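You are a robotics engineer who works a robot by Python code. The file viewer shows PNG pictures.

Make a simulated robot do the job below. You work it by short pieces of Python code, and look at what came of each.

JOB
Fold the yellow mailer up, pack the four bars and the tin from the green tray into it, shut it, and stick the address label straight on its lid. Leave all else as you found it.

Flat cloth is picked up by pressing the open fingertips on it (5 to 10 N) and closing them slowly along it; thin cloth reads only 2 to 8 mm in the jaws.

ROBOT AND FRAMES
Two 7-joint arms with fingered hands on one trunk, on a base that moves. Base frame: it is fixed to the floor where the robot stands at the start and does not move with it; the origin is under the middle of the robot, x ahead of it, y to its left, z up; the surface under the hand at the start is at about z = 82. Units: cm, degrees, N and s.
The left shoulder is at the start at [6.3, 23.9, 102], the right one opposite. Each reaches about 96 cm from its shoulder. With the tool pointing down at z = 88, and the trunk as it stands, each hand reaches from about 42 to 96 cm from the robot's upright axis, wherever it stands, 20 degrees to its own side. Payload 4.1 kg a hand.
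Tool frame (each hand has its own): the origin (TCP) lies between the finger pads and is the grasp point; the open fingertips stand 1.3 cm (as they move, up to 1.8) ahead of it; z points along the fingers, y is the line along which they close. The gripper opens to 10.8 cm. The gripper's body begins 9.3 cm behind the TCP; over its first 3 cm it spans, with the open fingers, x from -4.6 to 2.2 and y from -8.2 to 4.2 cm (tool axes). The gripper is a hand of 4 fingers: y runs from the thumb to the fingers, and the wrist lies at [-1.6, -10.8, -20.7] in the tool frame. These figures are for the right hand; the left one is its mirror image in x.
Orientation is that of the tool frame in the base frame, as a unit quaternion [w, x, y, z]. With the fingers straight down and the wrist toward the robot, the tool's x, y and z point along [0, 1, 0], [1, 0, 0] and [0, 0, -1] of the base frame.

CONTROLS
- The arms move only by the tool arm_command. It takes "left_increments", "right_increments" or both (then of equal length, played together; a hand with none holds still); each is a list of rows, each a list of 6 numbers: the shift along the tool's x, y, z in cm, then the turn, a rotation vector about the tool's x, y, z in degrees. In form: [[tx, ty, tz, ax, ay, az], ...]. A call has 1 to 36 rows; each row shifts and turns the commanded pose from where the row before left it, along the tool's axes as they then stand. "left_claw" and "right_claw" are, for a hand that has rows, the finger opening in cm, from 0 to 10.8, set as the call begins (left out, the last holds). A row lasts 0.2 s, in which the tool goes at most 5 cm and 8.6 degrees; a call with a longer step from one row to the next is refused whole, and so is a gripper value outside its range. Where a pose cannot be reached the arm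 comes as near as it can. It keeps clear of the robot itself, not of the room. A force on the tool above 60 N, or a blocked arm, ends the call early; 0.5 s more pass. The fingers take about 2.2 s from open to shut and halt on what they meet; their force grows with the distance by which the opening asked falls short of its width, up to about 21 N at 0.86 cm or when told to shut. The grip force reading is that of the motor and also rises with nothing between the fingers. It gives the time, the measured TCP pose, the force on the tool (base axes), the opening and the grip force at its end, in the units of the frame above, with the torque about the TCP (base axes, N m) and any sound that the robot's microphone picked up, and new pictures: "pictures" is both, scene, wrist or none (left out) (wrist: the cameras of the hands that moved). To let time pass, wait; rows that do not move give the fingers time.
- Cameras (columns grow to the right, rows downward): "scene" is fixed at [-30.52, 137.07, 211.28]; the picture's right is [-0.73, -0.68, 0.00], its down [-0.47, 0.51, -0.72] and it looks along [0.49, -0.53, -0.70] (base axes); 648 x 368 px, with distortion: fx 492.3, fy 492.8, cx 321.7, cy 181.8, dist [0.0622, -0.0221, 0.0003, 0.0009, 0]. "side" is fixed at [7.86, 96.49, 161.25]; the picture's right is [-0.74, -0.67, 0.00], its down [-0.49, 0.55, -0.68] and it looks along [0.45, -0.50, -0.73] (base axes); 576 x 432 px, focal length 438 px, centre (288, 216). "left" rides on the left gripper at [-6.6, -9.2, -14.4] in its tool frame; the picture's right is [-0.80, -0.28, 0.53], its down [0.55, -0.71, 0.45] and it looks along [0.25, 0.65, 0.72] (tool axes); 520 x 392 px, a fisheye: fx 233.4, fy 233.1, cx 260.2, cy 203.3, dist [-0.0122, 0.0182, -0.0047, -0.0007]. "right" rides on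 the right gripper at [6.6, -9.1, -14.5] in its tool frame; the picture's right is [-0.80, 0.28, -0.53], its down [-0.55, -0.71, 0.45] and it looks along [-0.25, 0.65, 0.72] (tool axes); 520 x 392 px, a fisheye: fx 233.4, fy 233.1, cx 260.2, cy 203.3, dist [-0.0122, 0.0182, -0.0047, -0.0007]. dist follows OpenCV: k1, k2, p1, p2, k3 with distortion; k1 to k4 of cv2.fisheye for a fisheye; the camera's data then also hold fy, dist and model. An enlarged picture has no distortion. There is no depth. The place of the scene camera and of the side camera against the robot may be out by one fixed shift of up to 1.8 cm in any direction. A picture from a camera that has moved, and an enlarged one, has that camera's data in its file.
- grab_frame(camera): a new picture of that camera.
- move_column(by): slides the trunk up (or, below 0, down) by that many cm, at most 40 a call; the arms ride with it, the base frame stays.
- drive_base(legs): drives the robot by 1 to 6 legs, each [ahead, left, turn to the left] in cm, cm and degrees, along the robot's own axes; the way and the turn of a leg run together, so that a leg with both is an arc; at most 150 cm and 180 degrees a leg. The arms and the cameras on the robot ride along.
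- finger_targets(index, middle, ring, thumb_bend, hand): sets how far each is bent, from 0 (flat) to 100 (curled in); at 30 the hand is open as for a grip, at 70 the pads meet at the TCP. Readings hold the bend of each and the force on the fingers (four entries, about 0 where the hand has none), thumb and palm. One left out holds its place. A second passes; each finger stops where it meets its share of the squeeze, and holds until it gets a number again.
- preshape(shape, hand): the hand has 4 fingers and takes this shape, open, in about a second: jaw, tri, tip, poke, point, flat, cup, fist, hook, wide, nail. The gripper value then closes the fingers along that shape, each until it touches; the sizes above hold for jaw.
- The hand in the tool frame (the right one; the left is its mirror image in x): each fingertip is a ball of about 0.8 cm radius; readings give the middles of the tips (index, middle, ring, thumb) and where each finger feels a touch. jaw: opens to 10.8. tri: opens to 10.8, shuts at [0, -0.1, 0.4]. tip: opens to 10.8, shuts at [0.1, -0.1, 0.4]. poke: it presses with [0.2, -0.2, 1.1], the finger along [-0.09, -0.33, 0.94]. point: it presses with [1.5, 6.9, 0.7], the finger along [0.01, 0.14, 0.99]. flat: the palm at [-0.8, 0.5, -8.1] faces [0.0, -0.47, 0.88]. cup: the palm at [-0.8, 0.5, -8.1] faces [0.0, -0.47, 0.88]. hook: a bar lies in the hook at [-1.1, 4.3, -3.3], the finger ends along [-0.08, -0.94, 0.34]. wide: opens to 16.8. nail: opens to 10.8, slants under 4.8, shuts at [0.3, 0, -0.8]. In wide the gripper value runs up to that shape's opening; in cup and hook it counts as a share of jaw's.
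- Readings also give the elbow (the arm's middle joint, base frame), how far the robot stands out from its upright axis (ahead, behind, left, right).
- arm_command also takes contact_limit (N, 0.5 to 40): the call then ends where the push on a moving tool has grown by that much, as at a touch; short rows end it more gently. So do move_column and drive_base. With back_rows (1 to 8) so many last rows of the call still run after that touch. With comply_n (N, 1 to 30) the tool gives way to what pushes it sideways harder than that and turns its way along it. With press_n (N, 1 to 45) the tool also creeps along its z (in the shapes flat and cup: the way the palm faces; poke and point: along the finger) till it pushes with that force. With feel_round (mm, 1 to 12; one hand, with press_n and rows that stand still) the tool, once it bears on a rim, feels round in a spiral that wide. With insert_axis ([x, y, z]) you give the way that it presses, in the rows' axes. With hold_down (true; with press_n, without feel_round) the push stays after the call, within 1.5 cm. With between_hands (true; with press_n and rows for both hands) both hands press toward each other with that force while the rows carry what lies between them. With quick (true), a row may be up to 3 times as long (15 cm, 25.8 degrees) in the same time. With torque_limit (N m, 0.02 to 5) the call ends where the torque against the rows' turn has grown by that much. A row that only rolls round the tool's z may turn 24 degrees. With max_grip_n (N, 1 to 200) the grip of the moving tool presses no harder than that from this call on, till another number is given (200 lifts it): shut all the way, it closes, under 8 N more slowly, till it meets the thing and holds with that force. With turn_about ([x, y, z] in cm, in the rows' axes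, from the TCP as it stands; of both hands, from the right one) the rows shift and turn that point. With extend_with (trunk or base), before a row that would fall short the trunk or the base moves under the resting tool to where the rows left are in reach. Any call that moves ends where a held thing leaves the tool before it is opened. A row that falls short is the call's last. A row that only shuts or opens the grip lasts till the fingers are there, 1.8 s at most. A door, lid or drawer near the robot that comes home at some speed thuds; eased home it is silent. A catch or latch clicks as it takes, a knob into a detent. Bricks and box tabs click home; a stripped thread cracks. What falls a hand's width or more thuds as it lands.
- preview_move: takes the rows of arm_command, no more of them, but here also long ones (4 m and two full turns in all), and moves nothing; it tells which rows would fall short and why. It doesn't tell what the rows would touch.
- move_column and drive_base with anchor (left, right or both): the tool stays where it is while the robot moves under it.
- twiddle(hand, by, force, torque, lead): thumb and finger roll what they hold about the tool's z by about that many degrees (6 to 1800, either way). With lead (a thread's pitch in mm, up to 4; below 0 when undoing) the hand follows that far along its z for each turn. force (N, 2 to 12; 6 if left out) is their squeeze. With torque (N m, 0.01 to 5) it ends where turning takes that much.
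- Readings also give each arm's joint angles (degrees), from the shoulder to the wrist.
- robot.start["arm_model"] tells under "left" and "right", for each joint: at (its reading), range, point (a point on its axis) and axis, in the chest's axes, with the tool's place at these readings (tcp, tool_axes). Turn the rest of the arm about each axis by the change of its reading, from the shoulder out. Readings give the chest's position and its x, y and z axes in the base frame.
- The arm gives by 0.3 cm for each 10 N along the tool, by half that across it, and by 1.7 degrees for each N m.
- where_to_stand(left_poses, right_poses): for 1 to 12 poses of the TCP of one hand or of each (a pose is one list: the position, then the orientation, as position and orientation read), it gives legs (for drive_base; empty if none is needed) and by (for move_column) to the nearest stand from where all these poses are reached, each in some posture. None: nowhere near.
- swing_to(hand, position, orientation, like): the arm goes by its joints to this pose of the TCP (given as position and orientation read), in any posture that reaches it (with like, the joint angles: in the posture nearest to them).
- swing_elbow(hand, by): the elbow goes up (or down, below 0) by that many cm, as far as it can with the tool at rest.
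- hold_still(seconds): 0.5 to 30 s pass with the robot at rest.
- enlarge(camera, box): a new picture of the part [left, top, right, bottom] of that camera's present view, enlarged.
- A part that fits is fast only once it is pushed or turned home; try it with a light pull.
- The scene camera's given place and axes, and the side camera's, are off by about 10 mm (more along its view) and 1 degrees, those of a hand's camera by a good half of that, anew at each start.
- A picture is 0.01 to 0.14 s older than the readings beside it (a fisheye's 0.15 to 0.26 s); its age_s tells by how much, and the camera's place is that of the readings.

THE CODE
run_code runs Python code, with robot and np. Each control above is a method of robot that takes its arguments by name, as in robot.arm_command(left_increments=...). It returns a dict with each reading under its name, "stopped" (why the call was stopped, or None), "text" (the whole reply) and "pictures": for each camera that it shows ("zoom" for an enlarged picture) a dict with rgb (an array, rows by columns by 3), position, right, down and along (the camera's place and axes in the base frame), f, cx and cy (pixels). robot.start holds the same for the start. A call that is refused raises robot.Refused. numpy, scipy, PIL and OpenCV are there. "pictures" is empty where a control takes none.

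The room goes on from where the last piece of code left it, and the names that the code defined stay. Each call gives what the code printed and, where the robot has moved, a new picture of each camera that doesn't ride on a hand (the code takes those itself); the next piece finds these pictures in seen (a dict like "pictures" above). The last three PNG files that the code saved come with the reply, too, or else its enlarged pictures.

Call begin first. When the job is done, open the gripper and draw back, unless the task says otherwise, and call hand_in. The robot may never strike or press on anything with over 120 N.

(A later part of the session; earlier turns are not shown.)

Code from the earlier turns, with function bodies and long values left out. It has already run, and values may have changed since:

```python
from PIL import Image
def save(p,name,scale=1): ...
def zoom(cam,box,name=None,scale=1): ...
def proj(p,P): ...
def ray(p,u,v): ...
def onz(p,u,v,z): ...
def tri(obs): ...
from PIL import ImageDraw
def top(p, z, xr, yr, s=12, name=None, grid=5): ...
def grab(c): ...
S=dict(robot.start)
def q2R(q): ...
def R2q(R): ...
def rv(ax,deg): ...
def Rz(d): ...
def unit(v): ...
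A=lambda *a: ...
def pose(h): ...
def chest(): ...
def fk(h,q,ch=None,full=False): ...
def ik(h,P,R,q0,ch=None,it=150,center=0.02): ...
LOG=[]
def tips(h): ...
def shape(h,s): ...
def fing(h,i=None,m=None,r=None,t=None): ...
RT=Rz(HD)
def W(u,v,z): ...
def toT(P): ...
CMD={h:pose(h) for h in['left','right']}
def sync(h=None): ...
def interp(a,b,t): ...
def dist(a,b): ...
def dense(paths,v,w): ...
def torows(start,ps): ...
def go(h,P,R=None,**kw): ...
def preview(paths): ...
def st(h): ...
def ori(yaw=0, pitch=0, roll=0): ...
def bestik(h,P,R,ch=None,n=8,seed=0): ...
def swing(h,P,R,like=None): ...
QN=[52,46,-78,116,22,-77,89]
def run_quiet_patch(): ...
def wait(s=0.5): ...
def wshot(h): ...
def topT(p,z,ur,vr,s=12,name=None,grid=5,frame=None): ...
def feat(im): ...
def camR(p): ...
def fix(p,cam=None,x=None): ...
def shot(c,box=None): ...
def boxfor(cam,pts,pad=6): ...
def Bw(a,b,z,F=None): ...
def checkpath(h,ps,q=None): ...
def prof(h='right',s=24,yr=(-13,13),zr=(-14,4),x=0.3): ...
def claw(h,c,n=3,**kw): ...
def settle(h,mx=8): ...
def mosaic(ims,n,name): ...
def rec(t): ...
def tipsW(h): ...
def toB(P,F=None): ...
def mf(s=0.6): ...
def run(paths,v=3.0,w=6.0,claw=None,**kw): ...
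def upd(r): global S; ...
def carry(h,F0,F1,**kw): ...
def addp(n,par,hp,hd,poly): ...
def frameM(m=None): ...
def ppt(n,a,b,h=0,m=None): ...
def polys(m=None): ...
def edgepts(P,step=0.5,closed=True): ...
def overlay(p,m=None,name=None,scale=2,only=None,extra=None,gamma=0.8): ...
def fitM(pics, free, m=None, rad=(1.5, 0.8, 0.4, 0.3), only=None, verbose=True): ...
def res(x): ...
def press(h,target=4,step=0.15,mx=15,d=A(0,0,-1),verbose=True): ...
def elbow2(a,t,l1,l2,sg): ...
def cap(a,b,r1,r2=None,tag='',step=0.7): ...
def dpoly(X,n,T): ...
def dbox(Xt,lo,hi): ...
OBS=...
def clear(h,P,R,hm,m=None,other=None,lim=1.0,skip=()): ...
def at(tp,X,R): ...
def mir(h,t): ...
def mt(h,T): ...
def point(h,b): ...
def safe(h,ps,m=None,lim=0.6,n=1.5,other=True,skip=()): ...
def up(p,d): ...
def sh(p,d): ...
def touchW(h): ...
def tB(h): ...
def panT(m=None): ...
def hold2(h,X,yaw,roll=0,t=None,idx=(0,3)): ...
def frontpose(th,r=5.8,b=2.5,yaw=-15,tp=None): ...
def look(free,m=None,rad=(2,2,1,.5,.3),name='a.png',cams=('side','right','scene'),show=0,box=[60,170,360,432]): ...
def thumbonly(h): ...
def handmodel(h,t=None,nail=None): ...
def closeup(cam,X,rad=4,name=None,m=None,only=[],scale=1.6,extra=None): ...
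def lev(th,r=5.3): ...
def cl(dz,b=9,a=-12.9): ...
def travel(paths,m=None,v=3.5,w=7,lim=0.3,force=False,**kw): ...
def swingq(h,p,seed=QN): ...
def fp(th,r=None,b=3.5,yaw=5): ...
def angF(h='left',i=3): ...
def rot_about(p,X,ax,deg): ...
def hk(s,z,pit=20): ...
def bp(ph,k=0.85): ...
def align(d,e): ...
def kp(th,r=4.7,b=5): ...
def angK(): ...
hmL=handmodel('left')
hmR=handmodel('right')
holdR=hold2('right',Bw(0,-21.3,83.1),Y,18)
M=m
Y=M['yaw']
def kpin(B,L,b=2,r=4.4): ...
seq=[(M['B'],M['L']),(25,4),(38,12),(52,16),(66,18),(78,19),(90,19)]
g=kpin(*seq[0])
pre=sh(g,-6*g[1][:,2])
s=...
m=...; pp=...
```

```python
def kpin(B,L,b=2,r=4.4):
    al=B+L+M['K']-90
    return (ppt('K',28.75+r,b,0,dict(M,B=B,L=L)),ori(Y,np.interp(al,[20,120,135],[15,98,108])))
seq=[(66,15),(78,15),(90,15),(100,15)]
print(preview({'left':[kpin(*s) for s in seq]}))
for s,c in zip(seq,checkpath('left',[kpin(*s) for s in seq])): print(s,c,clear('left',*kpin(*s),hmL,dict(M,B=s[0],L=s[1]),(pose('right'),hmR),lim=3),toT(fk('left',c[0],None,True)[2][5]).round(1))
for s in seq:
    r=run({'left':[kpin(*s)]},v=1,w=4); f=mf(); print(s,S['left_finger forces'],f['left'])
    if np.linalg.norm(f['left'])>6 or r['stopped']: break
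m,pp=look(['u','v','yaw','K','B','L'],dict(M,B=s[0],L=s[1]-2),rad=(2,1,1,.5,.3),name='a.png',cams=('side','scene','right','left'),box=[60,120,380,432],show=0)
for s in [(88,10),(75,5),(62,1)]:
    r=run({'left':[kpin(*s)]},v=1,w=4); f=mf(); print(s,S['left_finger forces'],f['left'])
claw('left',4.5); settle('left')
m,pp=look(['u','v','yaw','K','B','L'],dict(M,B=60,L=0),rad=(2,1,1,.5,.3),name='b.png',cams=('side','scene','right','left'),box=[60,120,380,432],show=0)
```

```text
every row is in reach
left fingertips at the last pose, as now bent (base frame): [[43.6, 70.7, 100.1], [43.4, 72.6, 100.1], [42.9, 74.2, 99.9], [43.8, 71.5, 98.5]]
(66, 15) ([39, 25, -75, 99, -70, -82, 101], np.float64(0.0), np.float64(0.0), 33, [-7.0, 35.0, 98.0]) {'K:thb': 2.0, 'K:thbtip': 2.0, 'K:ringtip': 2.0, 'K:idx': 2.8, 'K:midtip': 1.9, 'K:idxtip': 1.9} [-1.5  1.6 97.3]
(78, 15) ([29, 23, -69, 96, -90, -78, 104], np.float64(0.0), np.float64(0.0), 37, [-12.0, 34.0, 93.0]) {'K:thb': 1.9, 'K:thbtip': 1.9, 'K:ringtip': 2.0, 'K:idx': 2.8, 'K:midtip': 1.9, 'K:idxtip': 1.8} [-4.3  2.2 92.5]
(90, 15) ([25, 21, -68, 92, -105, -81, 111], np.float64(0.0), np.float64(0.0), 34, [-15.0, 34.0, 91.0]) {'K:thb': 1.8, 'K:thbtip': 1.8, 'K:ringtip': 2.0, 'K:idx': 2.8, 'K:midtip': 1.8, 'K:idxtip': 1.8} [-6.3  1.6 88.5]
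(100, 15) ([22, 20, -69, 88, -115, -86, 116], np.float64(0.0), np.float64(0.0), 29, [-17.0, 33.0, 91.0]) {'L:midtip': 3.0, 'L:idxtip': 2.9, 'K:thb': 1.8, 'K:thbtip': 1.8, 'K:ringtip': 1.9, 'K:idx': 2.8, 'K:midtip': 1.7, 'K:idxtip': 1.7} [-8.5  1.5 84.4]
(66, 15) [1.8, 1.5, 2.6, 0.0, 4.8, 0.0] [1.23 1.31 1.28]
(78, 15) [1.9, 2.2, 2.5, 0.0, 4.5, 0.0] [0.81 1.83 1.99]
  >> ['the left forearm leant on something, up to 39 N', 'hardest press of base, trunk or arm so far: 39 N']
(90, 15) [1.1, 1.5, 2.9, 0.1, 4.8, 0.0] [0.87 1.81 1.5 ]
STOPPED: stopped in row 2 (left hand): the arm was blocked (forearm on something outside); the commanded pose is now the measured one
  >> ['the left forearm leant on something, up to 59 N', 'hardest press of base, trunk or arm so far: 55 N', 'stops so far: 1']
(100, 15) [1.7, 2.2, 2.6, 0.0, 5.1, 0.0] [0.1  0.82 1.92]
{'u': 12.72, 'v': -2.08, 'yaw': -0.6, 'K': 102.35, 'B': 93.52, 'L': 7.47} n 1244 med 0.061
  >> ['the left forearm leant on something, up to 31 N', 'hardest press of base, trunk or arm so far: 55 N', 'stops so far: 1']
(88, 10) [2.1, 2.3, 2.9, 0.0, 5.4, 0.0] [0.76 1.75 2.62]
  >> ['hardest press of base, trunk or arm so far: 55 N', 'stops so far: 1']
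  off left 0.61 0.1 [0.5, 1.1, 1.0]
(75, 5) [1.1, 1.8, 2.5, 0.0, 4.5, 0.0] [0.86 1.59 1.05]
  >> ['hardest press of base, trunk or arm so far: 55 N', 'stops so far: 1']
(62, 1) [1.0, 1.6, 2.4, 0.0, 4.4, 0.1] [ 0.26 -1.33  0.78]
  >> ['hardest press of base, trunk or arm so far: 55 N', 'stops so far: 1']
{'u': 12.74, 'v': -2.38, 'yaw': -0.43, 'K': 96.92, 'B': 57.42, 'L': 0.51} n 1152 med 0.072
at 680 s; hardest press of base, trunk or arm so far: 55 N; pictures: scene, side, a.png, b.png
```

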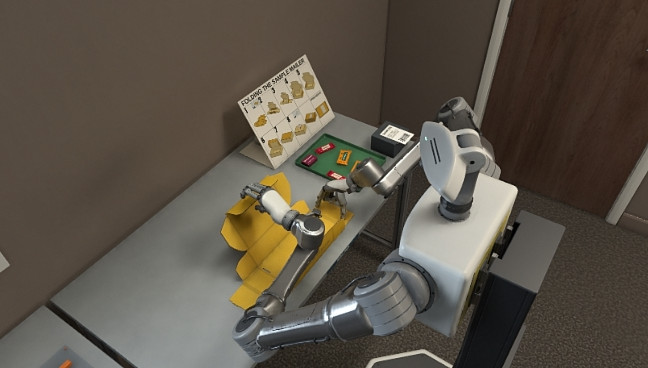

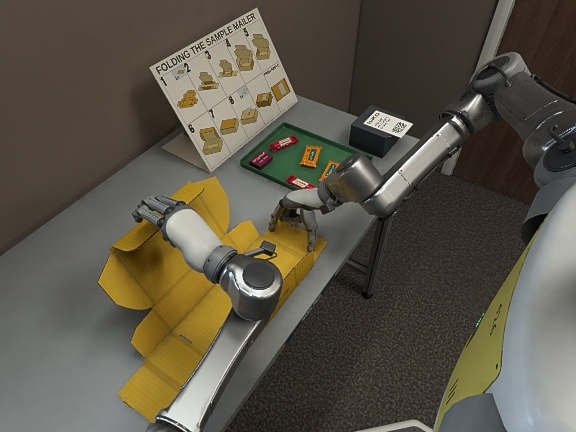

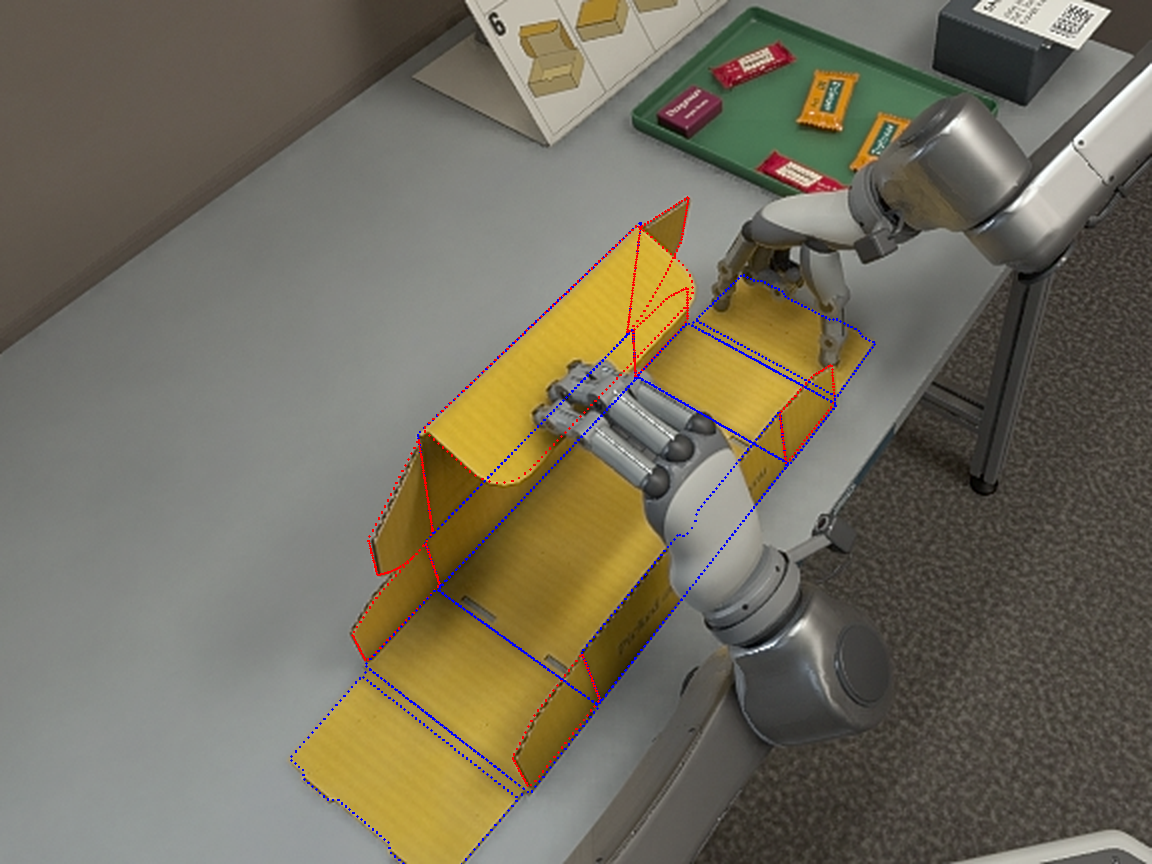

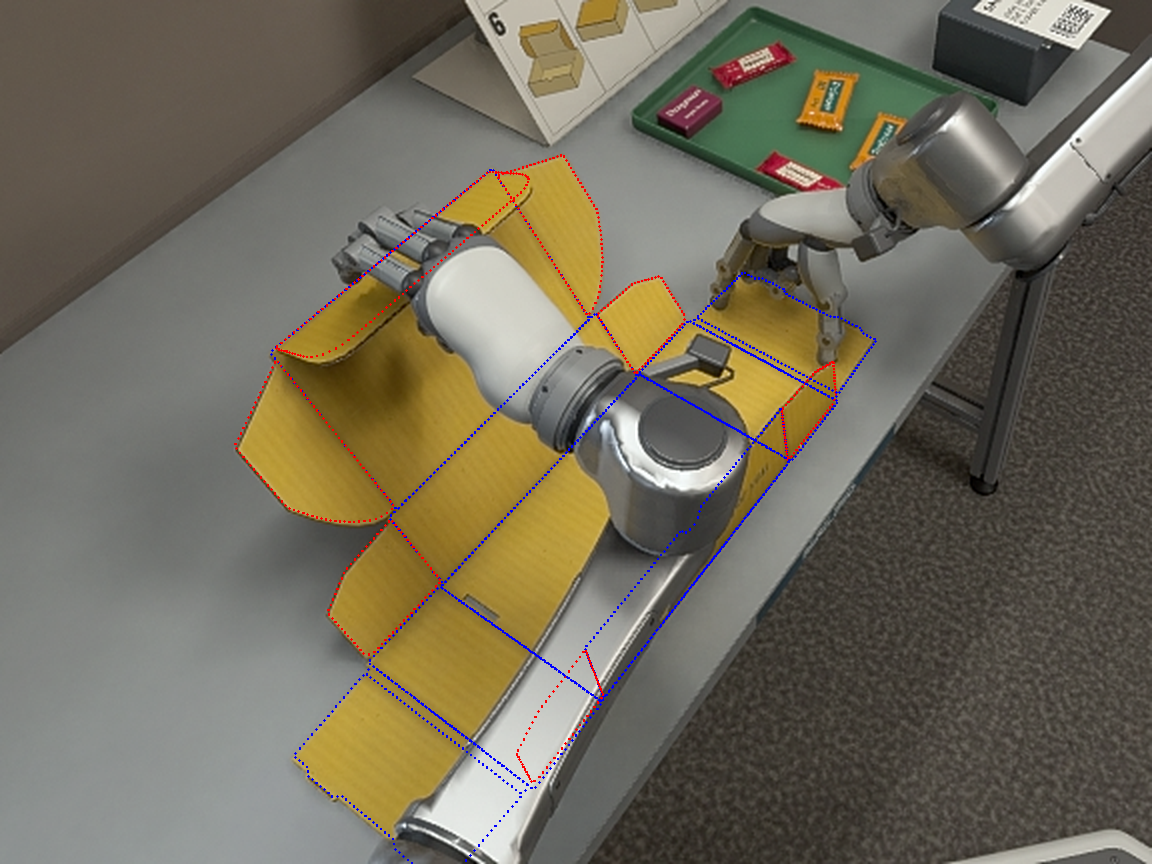

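```python
M=dict(m,K=102)
p=shot('scene'); I=Image.fromarray(overlay(p,None,None,2.5,only=[])); D=ImageDraw.Draw(I)
p2=shot('side'); I2=Image.fromarray(overlay(p2,None,None,2,only=[])); D2=ImageDraw.Draw(I2)
for h in['left','right']:
    P,T,pts,axs=fk(h,S[h+'_joint angles'],None,True); print(h,np.round([toT(x) for x in pts],1).tolist()); print(np.round(axs@RT,2).tolist())
    for pp_,DD,sc in[(p,D,2.5),(p2,D2,2)]:
        for i in range(2,7):
            a=proj(pp_,pts[i])*sc; b=proj(pp_,pts[i]+8*axs[i])*sc
            DD.line([*a,*b],fill=(255,0,0),width=2); DD.ellipse([a[0]-3,a[1]-3,a[0]+3,a[1]+3],fill=(0,255,0)); DD.text((b[0],b[1]),str(i+1),fill=(0,255,255))
I.save('a.png'); I2.save('b.png')
print([ (l['left_joint angles'],l['chest position']) for l in LOG if l.get('stopped') and 'blocked' in str(l['stopped'])])
```

```text
left [[-33.3, 16.3, 124.2], [-31.7, 23.5, 124.8], [-23.6, 27.6, 117.8], [-3.8, 34.1, 100.7], [0.3, 24.2, 98.0], [3.0, 1.6, 103.1], [8.4, 1.5, 103.9]]
[[-0.0, -0.95, -0.3], [0.7, -0.21, 0.68], [-0.7, -0.36, 0.62], [-0.64, -0.06, -0.77], [-0.16, 0.99, 0.06], [0.13, 0.08, -0.99], [-0.99, 0.01, -0.13]]
right [[-33.3, -16.8, 124.1], [-31.9, -24.0, 124.6], [-27.4, -34.4, 122.3], [-14.9, -57.2, 115.0], [-9.6, -49.8, 108.7], [2.1, -30.5, 103.0], [5.5, -29.3, 98.8]]
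[[-0.0, -0.96, 0.29], [-0.75, -0.19, -0.63], [0.39, -0.9, -0.19], [0.68, 0.14, 0.72], [0.3, 0.85, -0.44], [0.78, 0.05, 0.63], [0.61, 0.21, -0.77]]
[([39.3, 24.0, -87.3, 92.0, -91.6, -98.8, 108.4], [-6.72, 64.42, 124.04])]
at 680 s; hardest press of base, trunk or arm so far: 55 N; pictures: a.png, b.png
```

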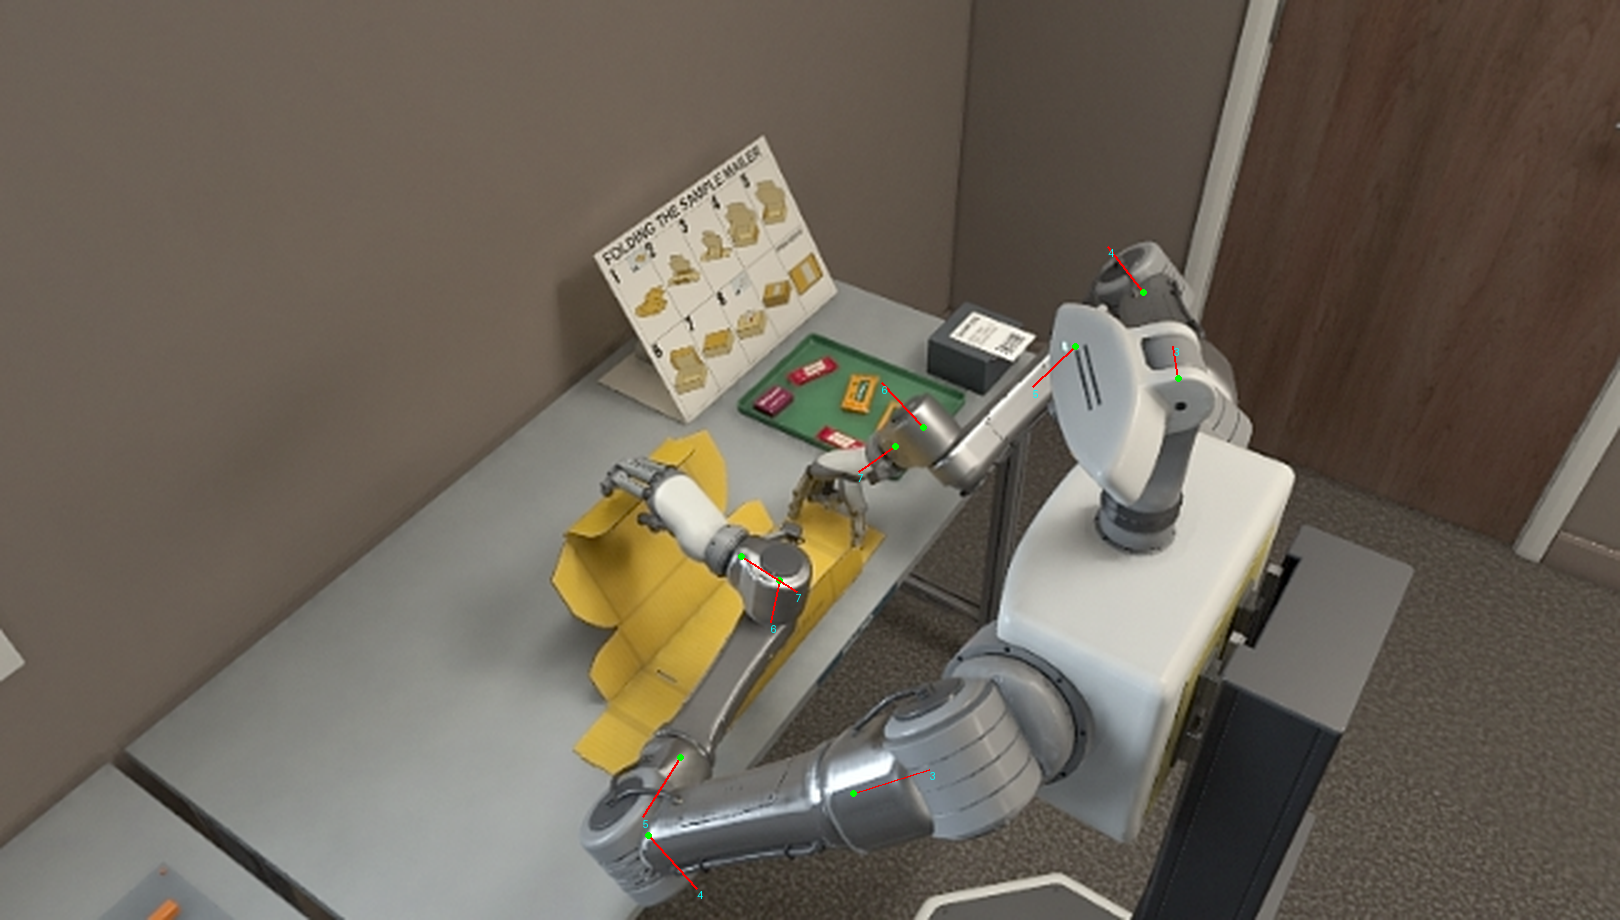

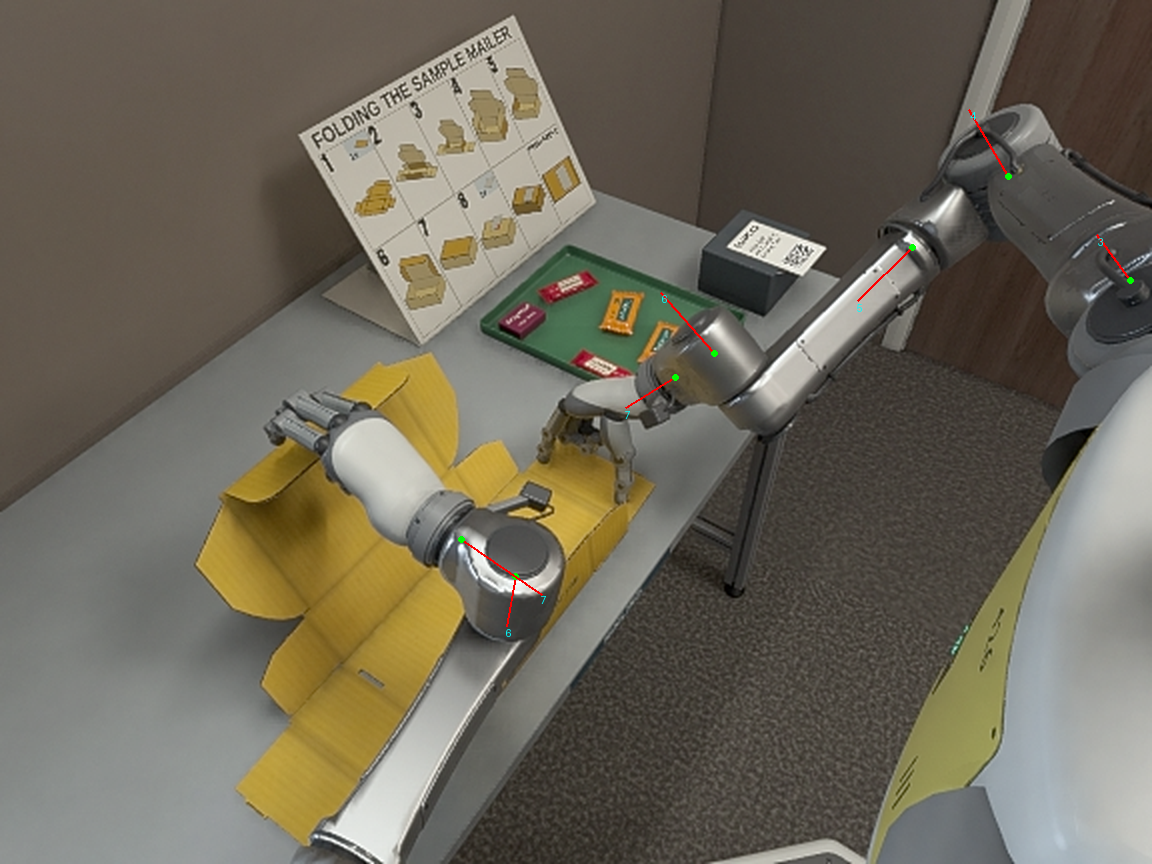

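```python
def armmodel(h,q,ch=None):
    P,T,pts,axs=fk(h,q,ch,True); s=1 if h=='left' else -1; a6=axs[5]*s
    sp=cap(pts[5],pts[5]+7.5*a6,4.8,4.8,'wr',1.5)+cap(pts[4]+1.5*a6,pts[5]+7.5*a6,4.8,4.4,'fore',2)+cap(pts[3],pts[4],6.5,5,'elb',2)+cap(pts[3]-3*axs[3],pts[3]+3*axs[3],6.5,6.5,'elb',2)+cap(pts[1],pts[3],7,6,'upp',3)
    return np.array([x[0] for x in sp]),np.array([x[1] for x in sp]),np.array([x[2] for x in sp])
def armclear(h,q,m=None,lim=4.0,ch=None):
    return clear(h,np.zeros(3),np.eye(3),armmodel(h,q,ch),m,None,lim)
print('blocked state',armclear('left',[39.3,24.0,-87.3,92.0,-91.6,-98.8,108.4],False))
print('now',armclear('left',S['left_joint angles']),armclear('right',S['right_joint angles']))
def armsafe(h,ps,m=None,lim=4.0,q=None,start=None):
    q=np.array(S[h+'_joint angles'] if q is None else q,float); worst={}; keep=CMD[h]
    if start is not None: CMD[h]=start
    dd=dense({h:ps},4,12)[h]; CMD[h]=keep
    for P,R in dd:
        q,e,a,mg=ik(h,P,R,q,it=28,center=0.01)
        for k,v in armclear(h,q,m,lim).items(): worst[k]=min(worst.get(k,9),v)
    return worst
def run(paths,v=3.0,w=6.0,claw=None,**kw):
    D=dense(paths,v,w); hs=list(D); n=len(D[hs[0]]); r=None
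    for i in range(0,n,36):
        a=dict(kw)
        for h in hs:
            a[h+'_increments']=torows(CMD[h],D[h][i:i+36])
            if claw is not None: a[h+'_claw']=claw[h] if isinstance(claw,dict) else claw
        r=upd(robot.arm_command(**a))
        extra=[l for l in r['text'].split('\n') if l.split(':')[0] not in robot.start and not any(s in l for s in('joints allow','mean force','_touch:','so far: 55 N','stops so far')) and not l.lower().startswith('stopped')]
        if extra: print('  >>',extra)
        if 'leant' in r['text']:
            sync(); raise RuntimeError('LEAN')
        if r['stopped'] or any(k in kw for k in('press_n','comply_n')):
            for h in hs: sync(h)
            if r['stopped']: return r
        else:
            for h in hs:
                CMD[h]=D[h][min(i+35,n-1)]
                d,an=dist(CMD[h],pose(h))
                if d>1.2 or an>3: print('  off',h,round(d,2),round(an,1),S[h+'_wrist_force'])
                if d>1.8 or an>6:
                    sync(h); r['stopped']='short'; return r
    for h in hs:
        c=armclear(h,S[h+'_joint angles'],False,2.5)
        if c: print('  ARM NEAR',h,c)
    return r
def travel(paths,m=None,v=3.5,w=7,lim=0.3,force=False,alim=3.0,**kw):
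    for h,ps in paths.items():
        s=safe(h,ps,m,lim=lim); s2=armsafe(h,ps,m,alim)
        s2={k:x for k,x in s2.items() if k.split(':')[0] in OBS or x<1.0}
        if s or s2:
            print('NOT CLEAR',h,s,s2)
            if not force or any(k.split(':')[0] in OBS for k in s2): raise RuntimeError('not clear')
    t=preview(paths)
    if not t.startswith('every'): print(t); raise RuntimeError('reach')
    r=run(paths,v=v,w=w,**kw)
    if r['stopped'] and 'contact_limit' not in kw: raise RuntimeError(r['stopped'])
    return r
g=CMD['left']; ps=[sh(g,-4*g[1][:,2]+A(0,0,0.5)),(W(16,4,111),ori(Y,35))]
print(safe('left',ps),armsafe('left',ps))
```

```text
blocked state {'table:fore': -2.1, 'table:wr': -2.5}
now {'F:fore': 2.6, 'F:wr': 2.2, 'EFL:fore': 3.3} {}
{} {'F:wr': 3.9}
at 680 s; hardest press of base, trunk or arm so far: 55 N; pictures: none, as the robot has not moved
```

```python
travel({'left':ps},v=2)
claw('left',10.8); settle('left'); hmL=handmodel('left'); t=tips('left'); tj=t[1].copy(); print(t)
M,pp=look(['u','v','yaw','K','B','L'],M,rad=(1,1,.5,.3),name='a.png',cams=('side','scene','right','left'),box=[60,120,380,432],show=0); BF=frameM(); Y=M['yaw']
def lp(B,L,b=0,off=0.88):
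    lam=B+L
    s=np.interp(lam,[58,110,150],[10.8,10.3,8.0])
    return at(tj,ppt('L',14.25+s,b,-off,dict(M,B=B,L=L)),ori(Y,np.interp(lam,[55,90,120,160],[-30,2,18,28])))
seq=[(M['B']-4,0),(70,6),(85,12),(100,14),(115,14),(128,16),(138,22)]
q=S['left_joint angles']
for s in seq:
    P,R=lp(*s); q,e,a,mg=ik('left',P,R,q); mm=dict(M,B=max(s[0],M['B']),L=s[1])
    print(s,np.round(q),round(e,1),round(mg),clear('left',P,R,hmL,mm,(pose('right'),hmR),lim=1.5),armclear('left',q,mm))
```

```text
[[-0.96  6.04  0.39]
 [ 1.04  6.04  0.42]
 [ 2.76  6.2  -0.02]
 [ 0.77 -6.06  0.16]]
{'u': 12.81, 'v': -2.3, 'yaw': -0.49, 'K': 94.67, 'B': 58.69, 'L': -0.7} n 925 med 0.096
(54.688250932427, 0) [ 87.  26. -79.  80.  84. -81.  71.] 0.0 34 {'L:mid': 1.4, 'L:ring': 0.6, 'L:ringtip': 1.0, 'L:idx': -0.1, 'L:midtip': 1.2, 'L:idxtip': 0.7, 'K:ring': 0.6, 'K:idx': -0.1} {}
(70, 6) [ 89.  35. -88. 111.  62. -78.  99.] 0.0 33 {'L:mid': 0.2, 'L:ring': -0.8, 'L:ringtip': -0.3, 'L:idx': -0.8, 'L:midtip': 0.0, 'L:idxtip': -0.6, 'K:mid': 0.3, 'K:ring': -0.8, 'K:ringtip': 0.9, 'K:idx': -0.7, 'K:midtip': 1.4, 'K:idxtip': 1.4} {}
(85, 12) [ 86.  34. -94. 127.  38. -91. 118.] 0.0 17 {'L:mid': 0.3, 'L:ring': -0.5, 'L:ringtip': -0.1, 'L:idx': -0.9, 'L:midtip': 0.0, 'L:idxtip': -0.4, 'K:mid': 0.6, 'K:ring': -0.5, 'K:ringtip': 1.2, 'K:idx': -0.7} {}
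(100, 14) [  79.   29.  -98.  134.   22. -106.  123.] 0.0 9 {'L:mid': 0.5, 'L:ring': 0.0, 'L:ringtip': 0.2, 'L:idx': -0.6, 'L:midtip': 0.0, 'L:idxtip': -0.2, 'K:mid': 1.2, 'K:ring': 0.0, 'K:idx': -0.6} {}
(115, 14) [  53.   22.  -89.  131.   -6. -114.  101.] 1.1 1 {'L:mid': 0.8, 'L:ring': 0.5, 'L:ringtip': 0.3, 'L:idx': 0.1, 'L:midtip': 0.0, 'L:idxtip': 0.0, 'K:ring': 0.7, 'K:idx': 0.1} {}
(128, 16) [  3.  -1. -61. 121. -49. -86.  49.] 0.0 22 {'L:mid': 1.1, 'L:ring': 0.9, 'L:ringtip': 0.4, 'L:idx': 0.4, 'L:midtip': 0.0, 'L:idxtip': 0.0, 'K:idx': 1.3} {}
(138, 22) [ -4.   2. -63. 117. -56. -76.  55.] 0.0 25 {'F:idxtip': 1.5, 'L:mid': 1.4, 'L:ring': 1.3, 'L:ringtip': 0.4, 'L:idx': 0.8, 'L:midtip': 0.0, 'L:idxtip': 0.0} {}
at 687 s; hardest press of base, trunk or arm so far: 55 N; pictures: scene, side, a.png
```

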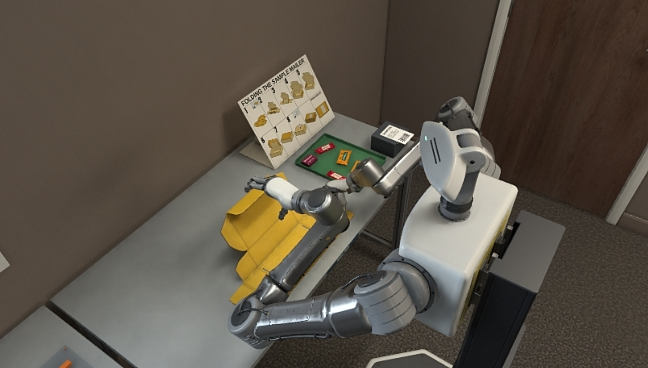

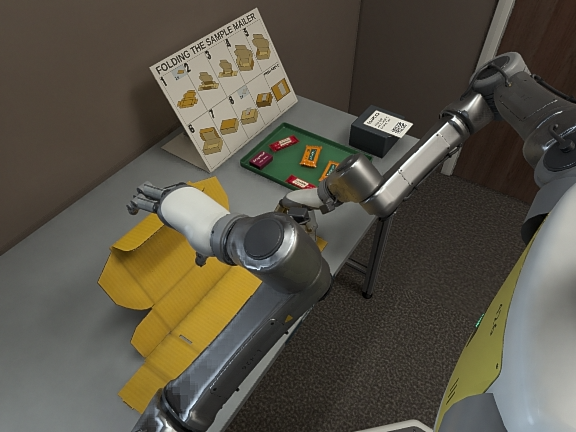

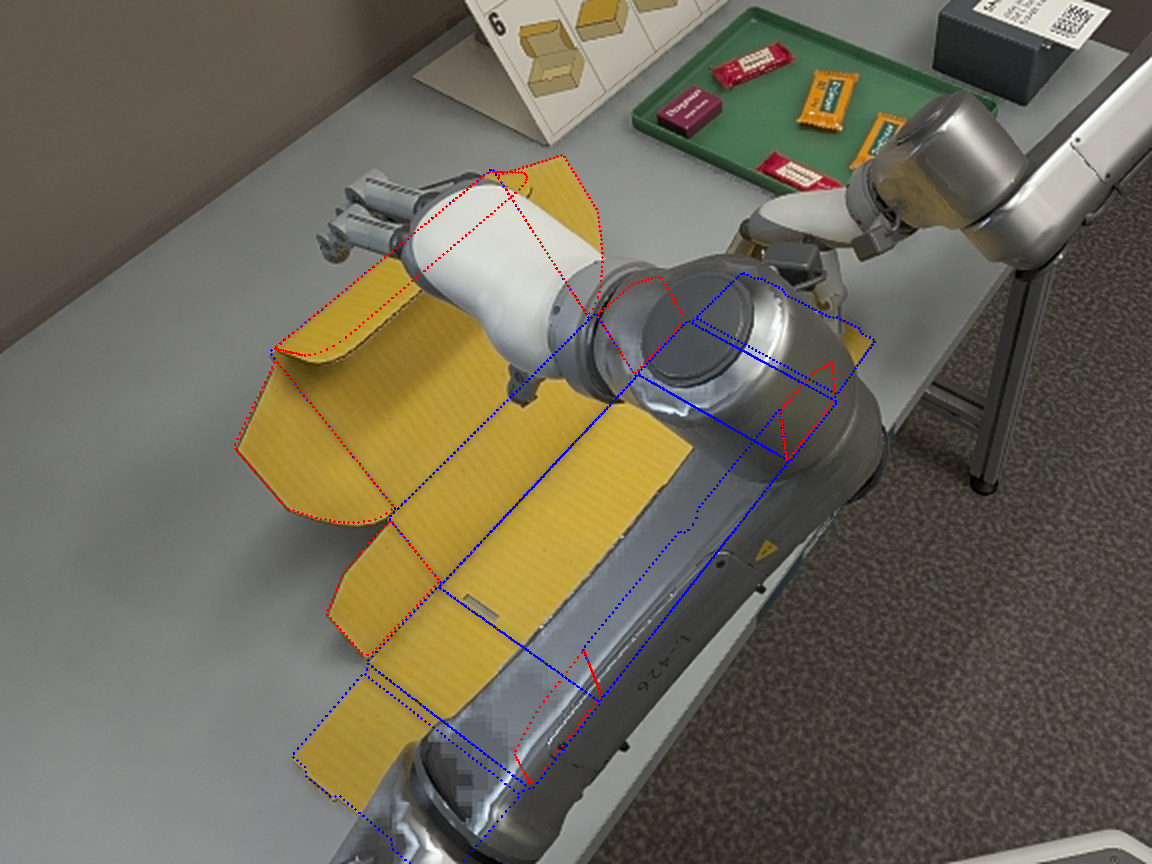

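```python
M['K']=102
go('right',CMD['right'][0]+A(0,0,3),v=1); go('right',CMD['right'][0]+A(0,0,7))
upd(robot.drive_base(legs=[[-9,0,0]])); sync(); print(toT(chest()[0]))
fing('left',48,48,48,12); settle('left'); settle('left'); hmL=handmodel('left'); t=tips('left'); tj=(t[0]+t[1])/2; print(t)
M,pp=look(['u','v','yaw','B','L'],M,rad=(1,1,.5,.3),name=None,cams=('side','scene','right','left'),box=[60,120,380,432],show=0); BF=frameM(); Y=M['yaw']
settle('right'); holdR=hold2('right',Bw(0,-21.3,83.1),Y,18); hmR=handmodel('right')
travel({'right':[up(holdR,9),up(holdR,1.2)]}); run({'right':[holdR]},v=0.5); press('right',16,0.2); print(tB('right'))
def lp(B,L,b=0,off=0.88):
    lam=B+L
    s=np.interp(lam,[58,110,150],[11,10.3,8.0])
    return at(tj,ppt('L',14.25+s,b,-off,dict(M,B=B,L=L)),ori(Y,np.interp(lam,[55,90,120,160],[-32,-3,14,24])))
seq=[(M['B']-6,0),(70,6),(85,12),(100,14),(115,14),(128,16),(138,22)]
q=S['left_joint angles']
for s in seq:
    P,R=lp(*s); q,e,a,mg=ik('left',P,R,q); mm=dict(M,B=max(s[0],M['B']),L=s[1])
    print(s,np.round(q),round(e,1),round(mg),clear('left',P,R,hmL,mm,(pose('right'),hmR),lim=1.0),armclear('left',q,mm))
p0=lp(*seq[0]); pre=sh(p0,-5*p0[1][:,2]+BF[1]@A(0.5,0,0))
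ps=[(W(27,-1,112),ori(Y,-15)),pre,p0]; print(safe('left',ps),armsafe('left',ps)); print(preview({'left':ps+[lp(*s) for s in seq[1:]]}))
```

```text
[-4.86913217e+01 -1.10434527e-01  1.24370000e+02]
[[-1.03  5.61  0.44]
 [ 0.97  3.84  0.4 ]
 [ 2.81  4.44  0.28]
 [ 0.87 -7.48 -0.39]]
{'u': 12.67, 'v': -2.23, 'yaw': -0.21, 'B': 62.79, 'L': -8.64} n 1577 med 0.082
press right [ 12.61 -23.33  82.71] [3.9, 0.0, 0.0, 0.0, 13.3, 0.1] [0.0, -2.4, 16.2]
[[5.78, -21.56, 82.32], None, None, [-6.35, -21.48, 82.3]]
(56.78849827549012, 0) [ 86.   8. -64.  36.  74. -86.  43.] 0.0 29 {'L:midtip': 1.0} {}
(70, 6) [ 86.  29. -81.  86.  68. -76.  78.] 0.0 39 {'L:mid': -0.0, 'L:ring': -0.2, 'L:ringtip': -0.3, 'L:idx': 0.2, 'L:midtip': -0.9, 'L:idxtip': 0.6, 'K:mid': 0.8, 'K:ring': -0.0, 'K:idx': 0.2} {}
(85, 12) [ 84.  35. -87. 110.  45. -80. 100.] 0.0 34 {'L:mid': 0.1, 'L:ring': 0.0, 'L:ringtip': -0.2, 'L:idx': 0.5, 'L:midtip': -0.9, 'L:idxtip': 0.8, 'K:ring': 0.4, 'K:idx': 0.5} {}
(100, 14) [ 77.  34. -89. 120.  28. -90. 108.] 0.0 24 {'L:mid': 0.3, 'L:ring': 0.3, 'L:ringtip': -0.2, 'L:idx': 0.9, 'L:midtip': -0.8, 'L:idxtip': 0.9, 'K:ring': 0.9, 'K:idx': 1.0} {}
(115, 14) [  64.   30.  -86.  122.   11. -100.  104.] 0.0 15 {'L:mid': 0.6, 'L:ring': 0.6, 'L:ringtip': -0.2, 'L:midtip': -0.8, 'L:idxtip': 0.8} {}
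(128, 16) [  38.   19.  -71.  118.  -15. -100.   79.] 0.0 15 {'L:mid': 0.9, 'L:ring': 0.9, 'L:ringtip': -0.1, 'L:midtip': -0.7, 'L:idxtip': 0.7} {}
(138, 22) [ 15.   6. -57. 113. -37. -84.  58.] 0.0 29 {'F:midtip': 0.6, 'L:ringtip': -0.1, 'L:midtip': -0.6, 'L:idxtip': 0.6} {}
{'L:ringtip': -0.1, 'L:midtip': -0.7, 'K:ringtip': -0.1, 'K:midtip': -0.4, 'L:mid': -0.0, 'L:ring': -0.2, 'K:mid': 0.1, 'K:ring': -0.2, 'L:idx': 0.1, 'K:idx': 0.1} {}
left hand would fall short: row 2, 3 (row 2: the arm is stretched; short by 2.0 cm and 3.0 degrees; another posture of the arm reaches the last pose; with extend_with the robot looks for a place from which the rows are in reach)
left fingertips at the last pose, as now bent (base frame): [[42.6, 68.0, 90.6], [40.6, 69.8, 90.0], [41.0, 71.6, 90.3], [30.1, 68.2, 86.1]]
at 702 s; hardest press of base, trunk or arm so far: 55 N; pictures: scene, side, 878_zoom.png, 879_zoom.png
```

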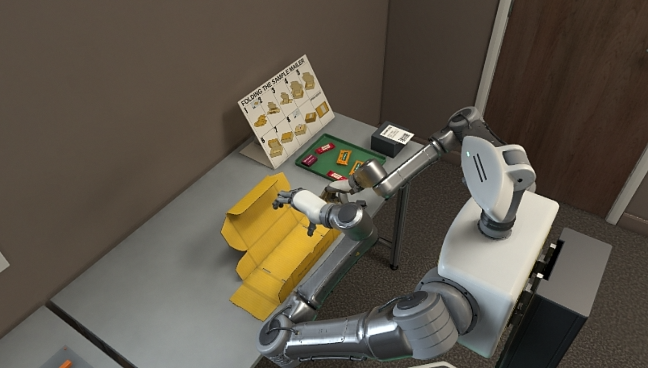

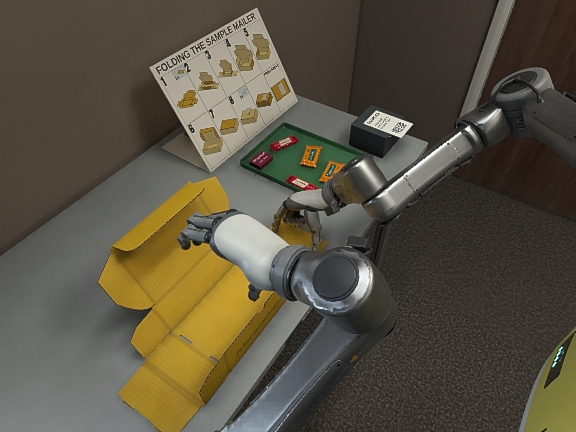

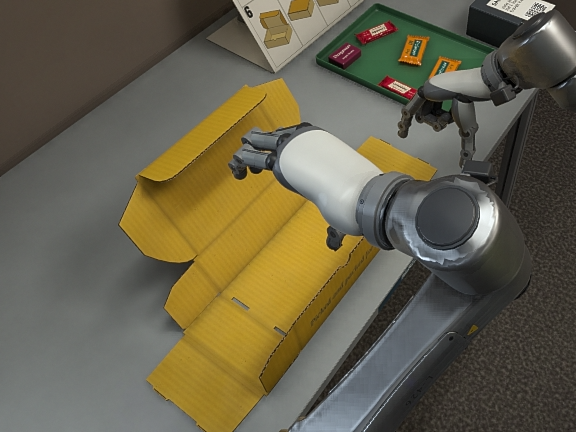

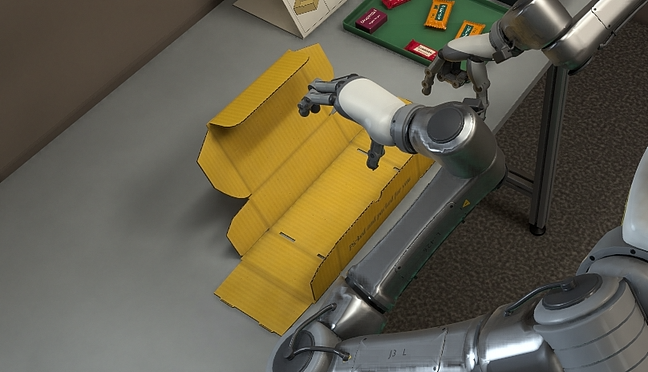

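```python
fing('left',50,48,50,12); settle('left'); settle('left'); hmL=handmodel('left'); t=tips('left'); tj=t[np.argmin(t[:3,1])].copy(); print(t)
M,pp=look(['u','v','yaw','B','L','K'],M,rad=(1,1,.5,.3),name='a.png',cams=('side','scene','right','left'),box=[60,120,380,432],show=2); BF=frameM(); Y=M['yaw']
def lp(B,L,b=1,off=0.88):
    lam=B+L
    s=np.interp(lam,[50,75,110,150],[12.3,11.2,10.3,8.0])
    return at(tj,ppt('L',14.25+s,b,-off,dict(M,B=B,L=L)),ori(Y,np.interp(lam,[50,90,120,160],[-18,-3,14,24])))
seq=[(M['B']-7,M['L']),(70,3),(85,10),(100,14),(115,14),(128,16),(138,22)]
p0=lp(*seq[0]); pre=sh(p0,-4*p0[1][:,2]+BF[1]@A(0.3,0,0))
ps=[(W(20,-1,112),ori(Y,0)),up(pre,2),pre,p0]; print(safe('left',ps),armsafe('left',ps)); print(preview({'left':ps+[lp(*s) for s in seq[1:]]}))
print(armsafe('left',ps+[lp(*s) for s in seq[1:]],False))
```

```text
[[-0.93  5.63  0.6 ]
 [ 0.97  3.84  0.4 ]
 [ 2.79  4.06  0.37]
 [ 0.85 -7.09 -0.17]]
{'u': 12.71, 'v': -2.27, 'yaw': -0.34, 'B': 59.75, 'L': -3.48, 'K': 94.47} n 1420 med 0.076
{'K:thb': 0.2} {}
every row is in reach
left fingertips at the last pose, as now bent (base frame): [[43.5, 68.1, 90.8], [41.5, 69.9, 90.3], [41.5, 71.7, 90.5], [31.4, 68.4, 86.4]]
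{}
at 707 s; hardest press of base, trunk or arm so far: 55 N; pictures: scene, side, a.png
```

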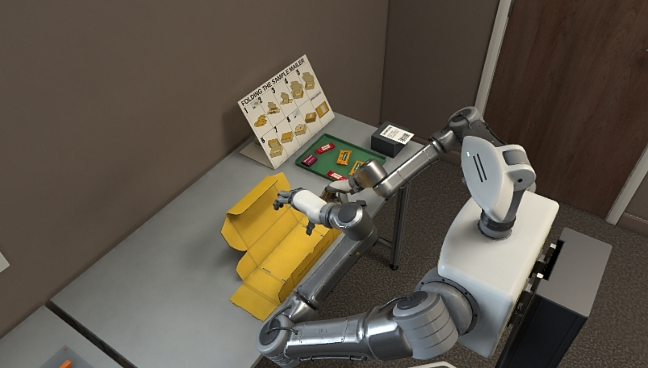

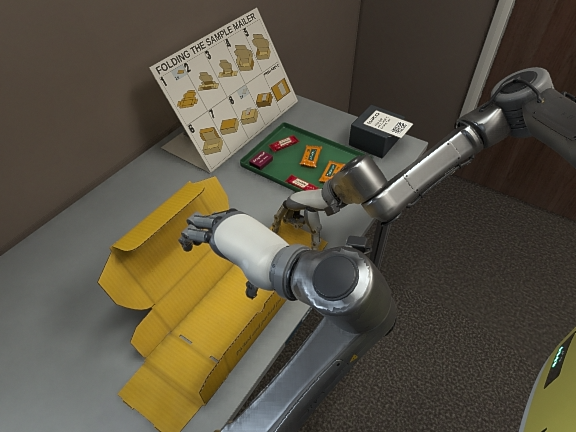

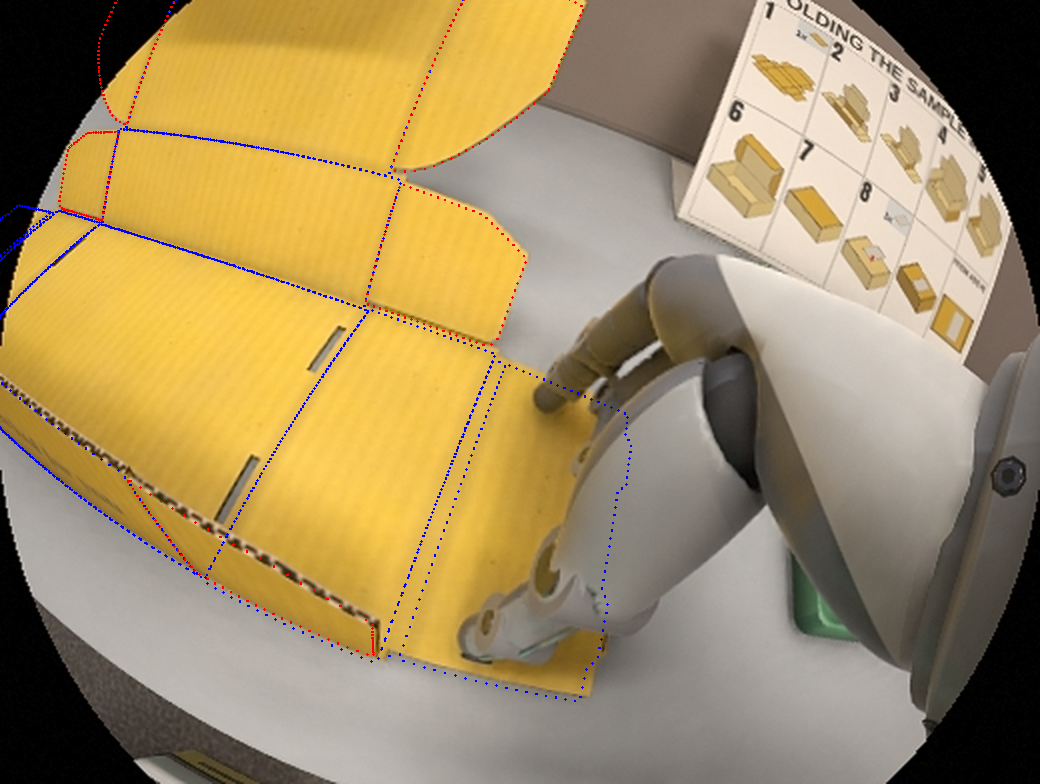

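```python
M['K']=102
travel({'left':ps[:3]},lim=-1); run({'left':[p0]},v=1)
for s in seq[1:6]:
    r=run({'left':[lp(*s)]},v=1,w=4); f=mf(); print(s,S['left_finger forces'],f['left'],tB('left'))
    if np.linalg.norm(f['left'])>6 or r['stopped'] or sum(S['left_finger forces'][:3])<0.4: break
m,pp=look(['u','v','yaw','B','L'],dict(M,B=s[0],L=s[1]-2),rad=(2,1,1,.5,.3),name='a.png',cams=('side','scene','right','left'),box=[60,120,380,432],show=2); _=overlay(pp[0],m,'b.png')
```

```text
(70, 3) [0.0, 0.3, 0.0, 0.1, 0.0, 0.0] [ 0.25 -0.4  -0.05] []
{'u': 12.7, 'v': -2.28, 'yaw': -0.31, 'B': 71.37, 'L': 0.46} n 1342 med 0.085
at 714 s; hardest press of base, trunk or arm so far: 55 N; pictures: scene, side, a.png, b.png
```

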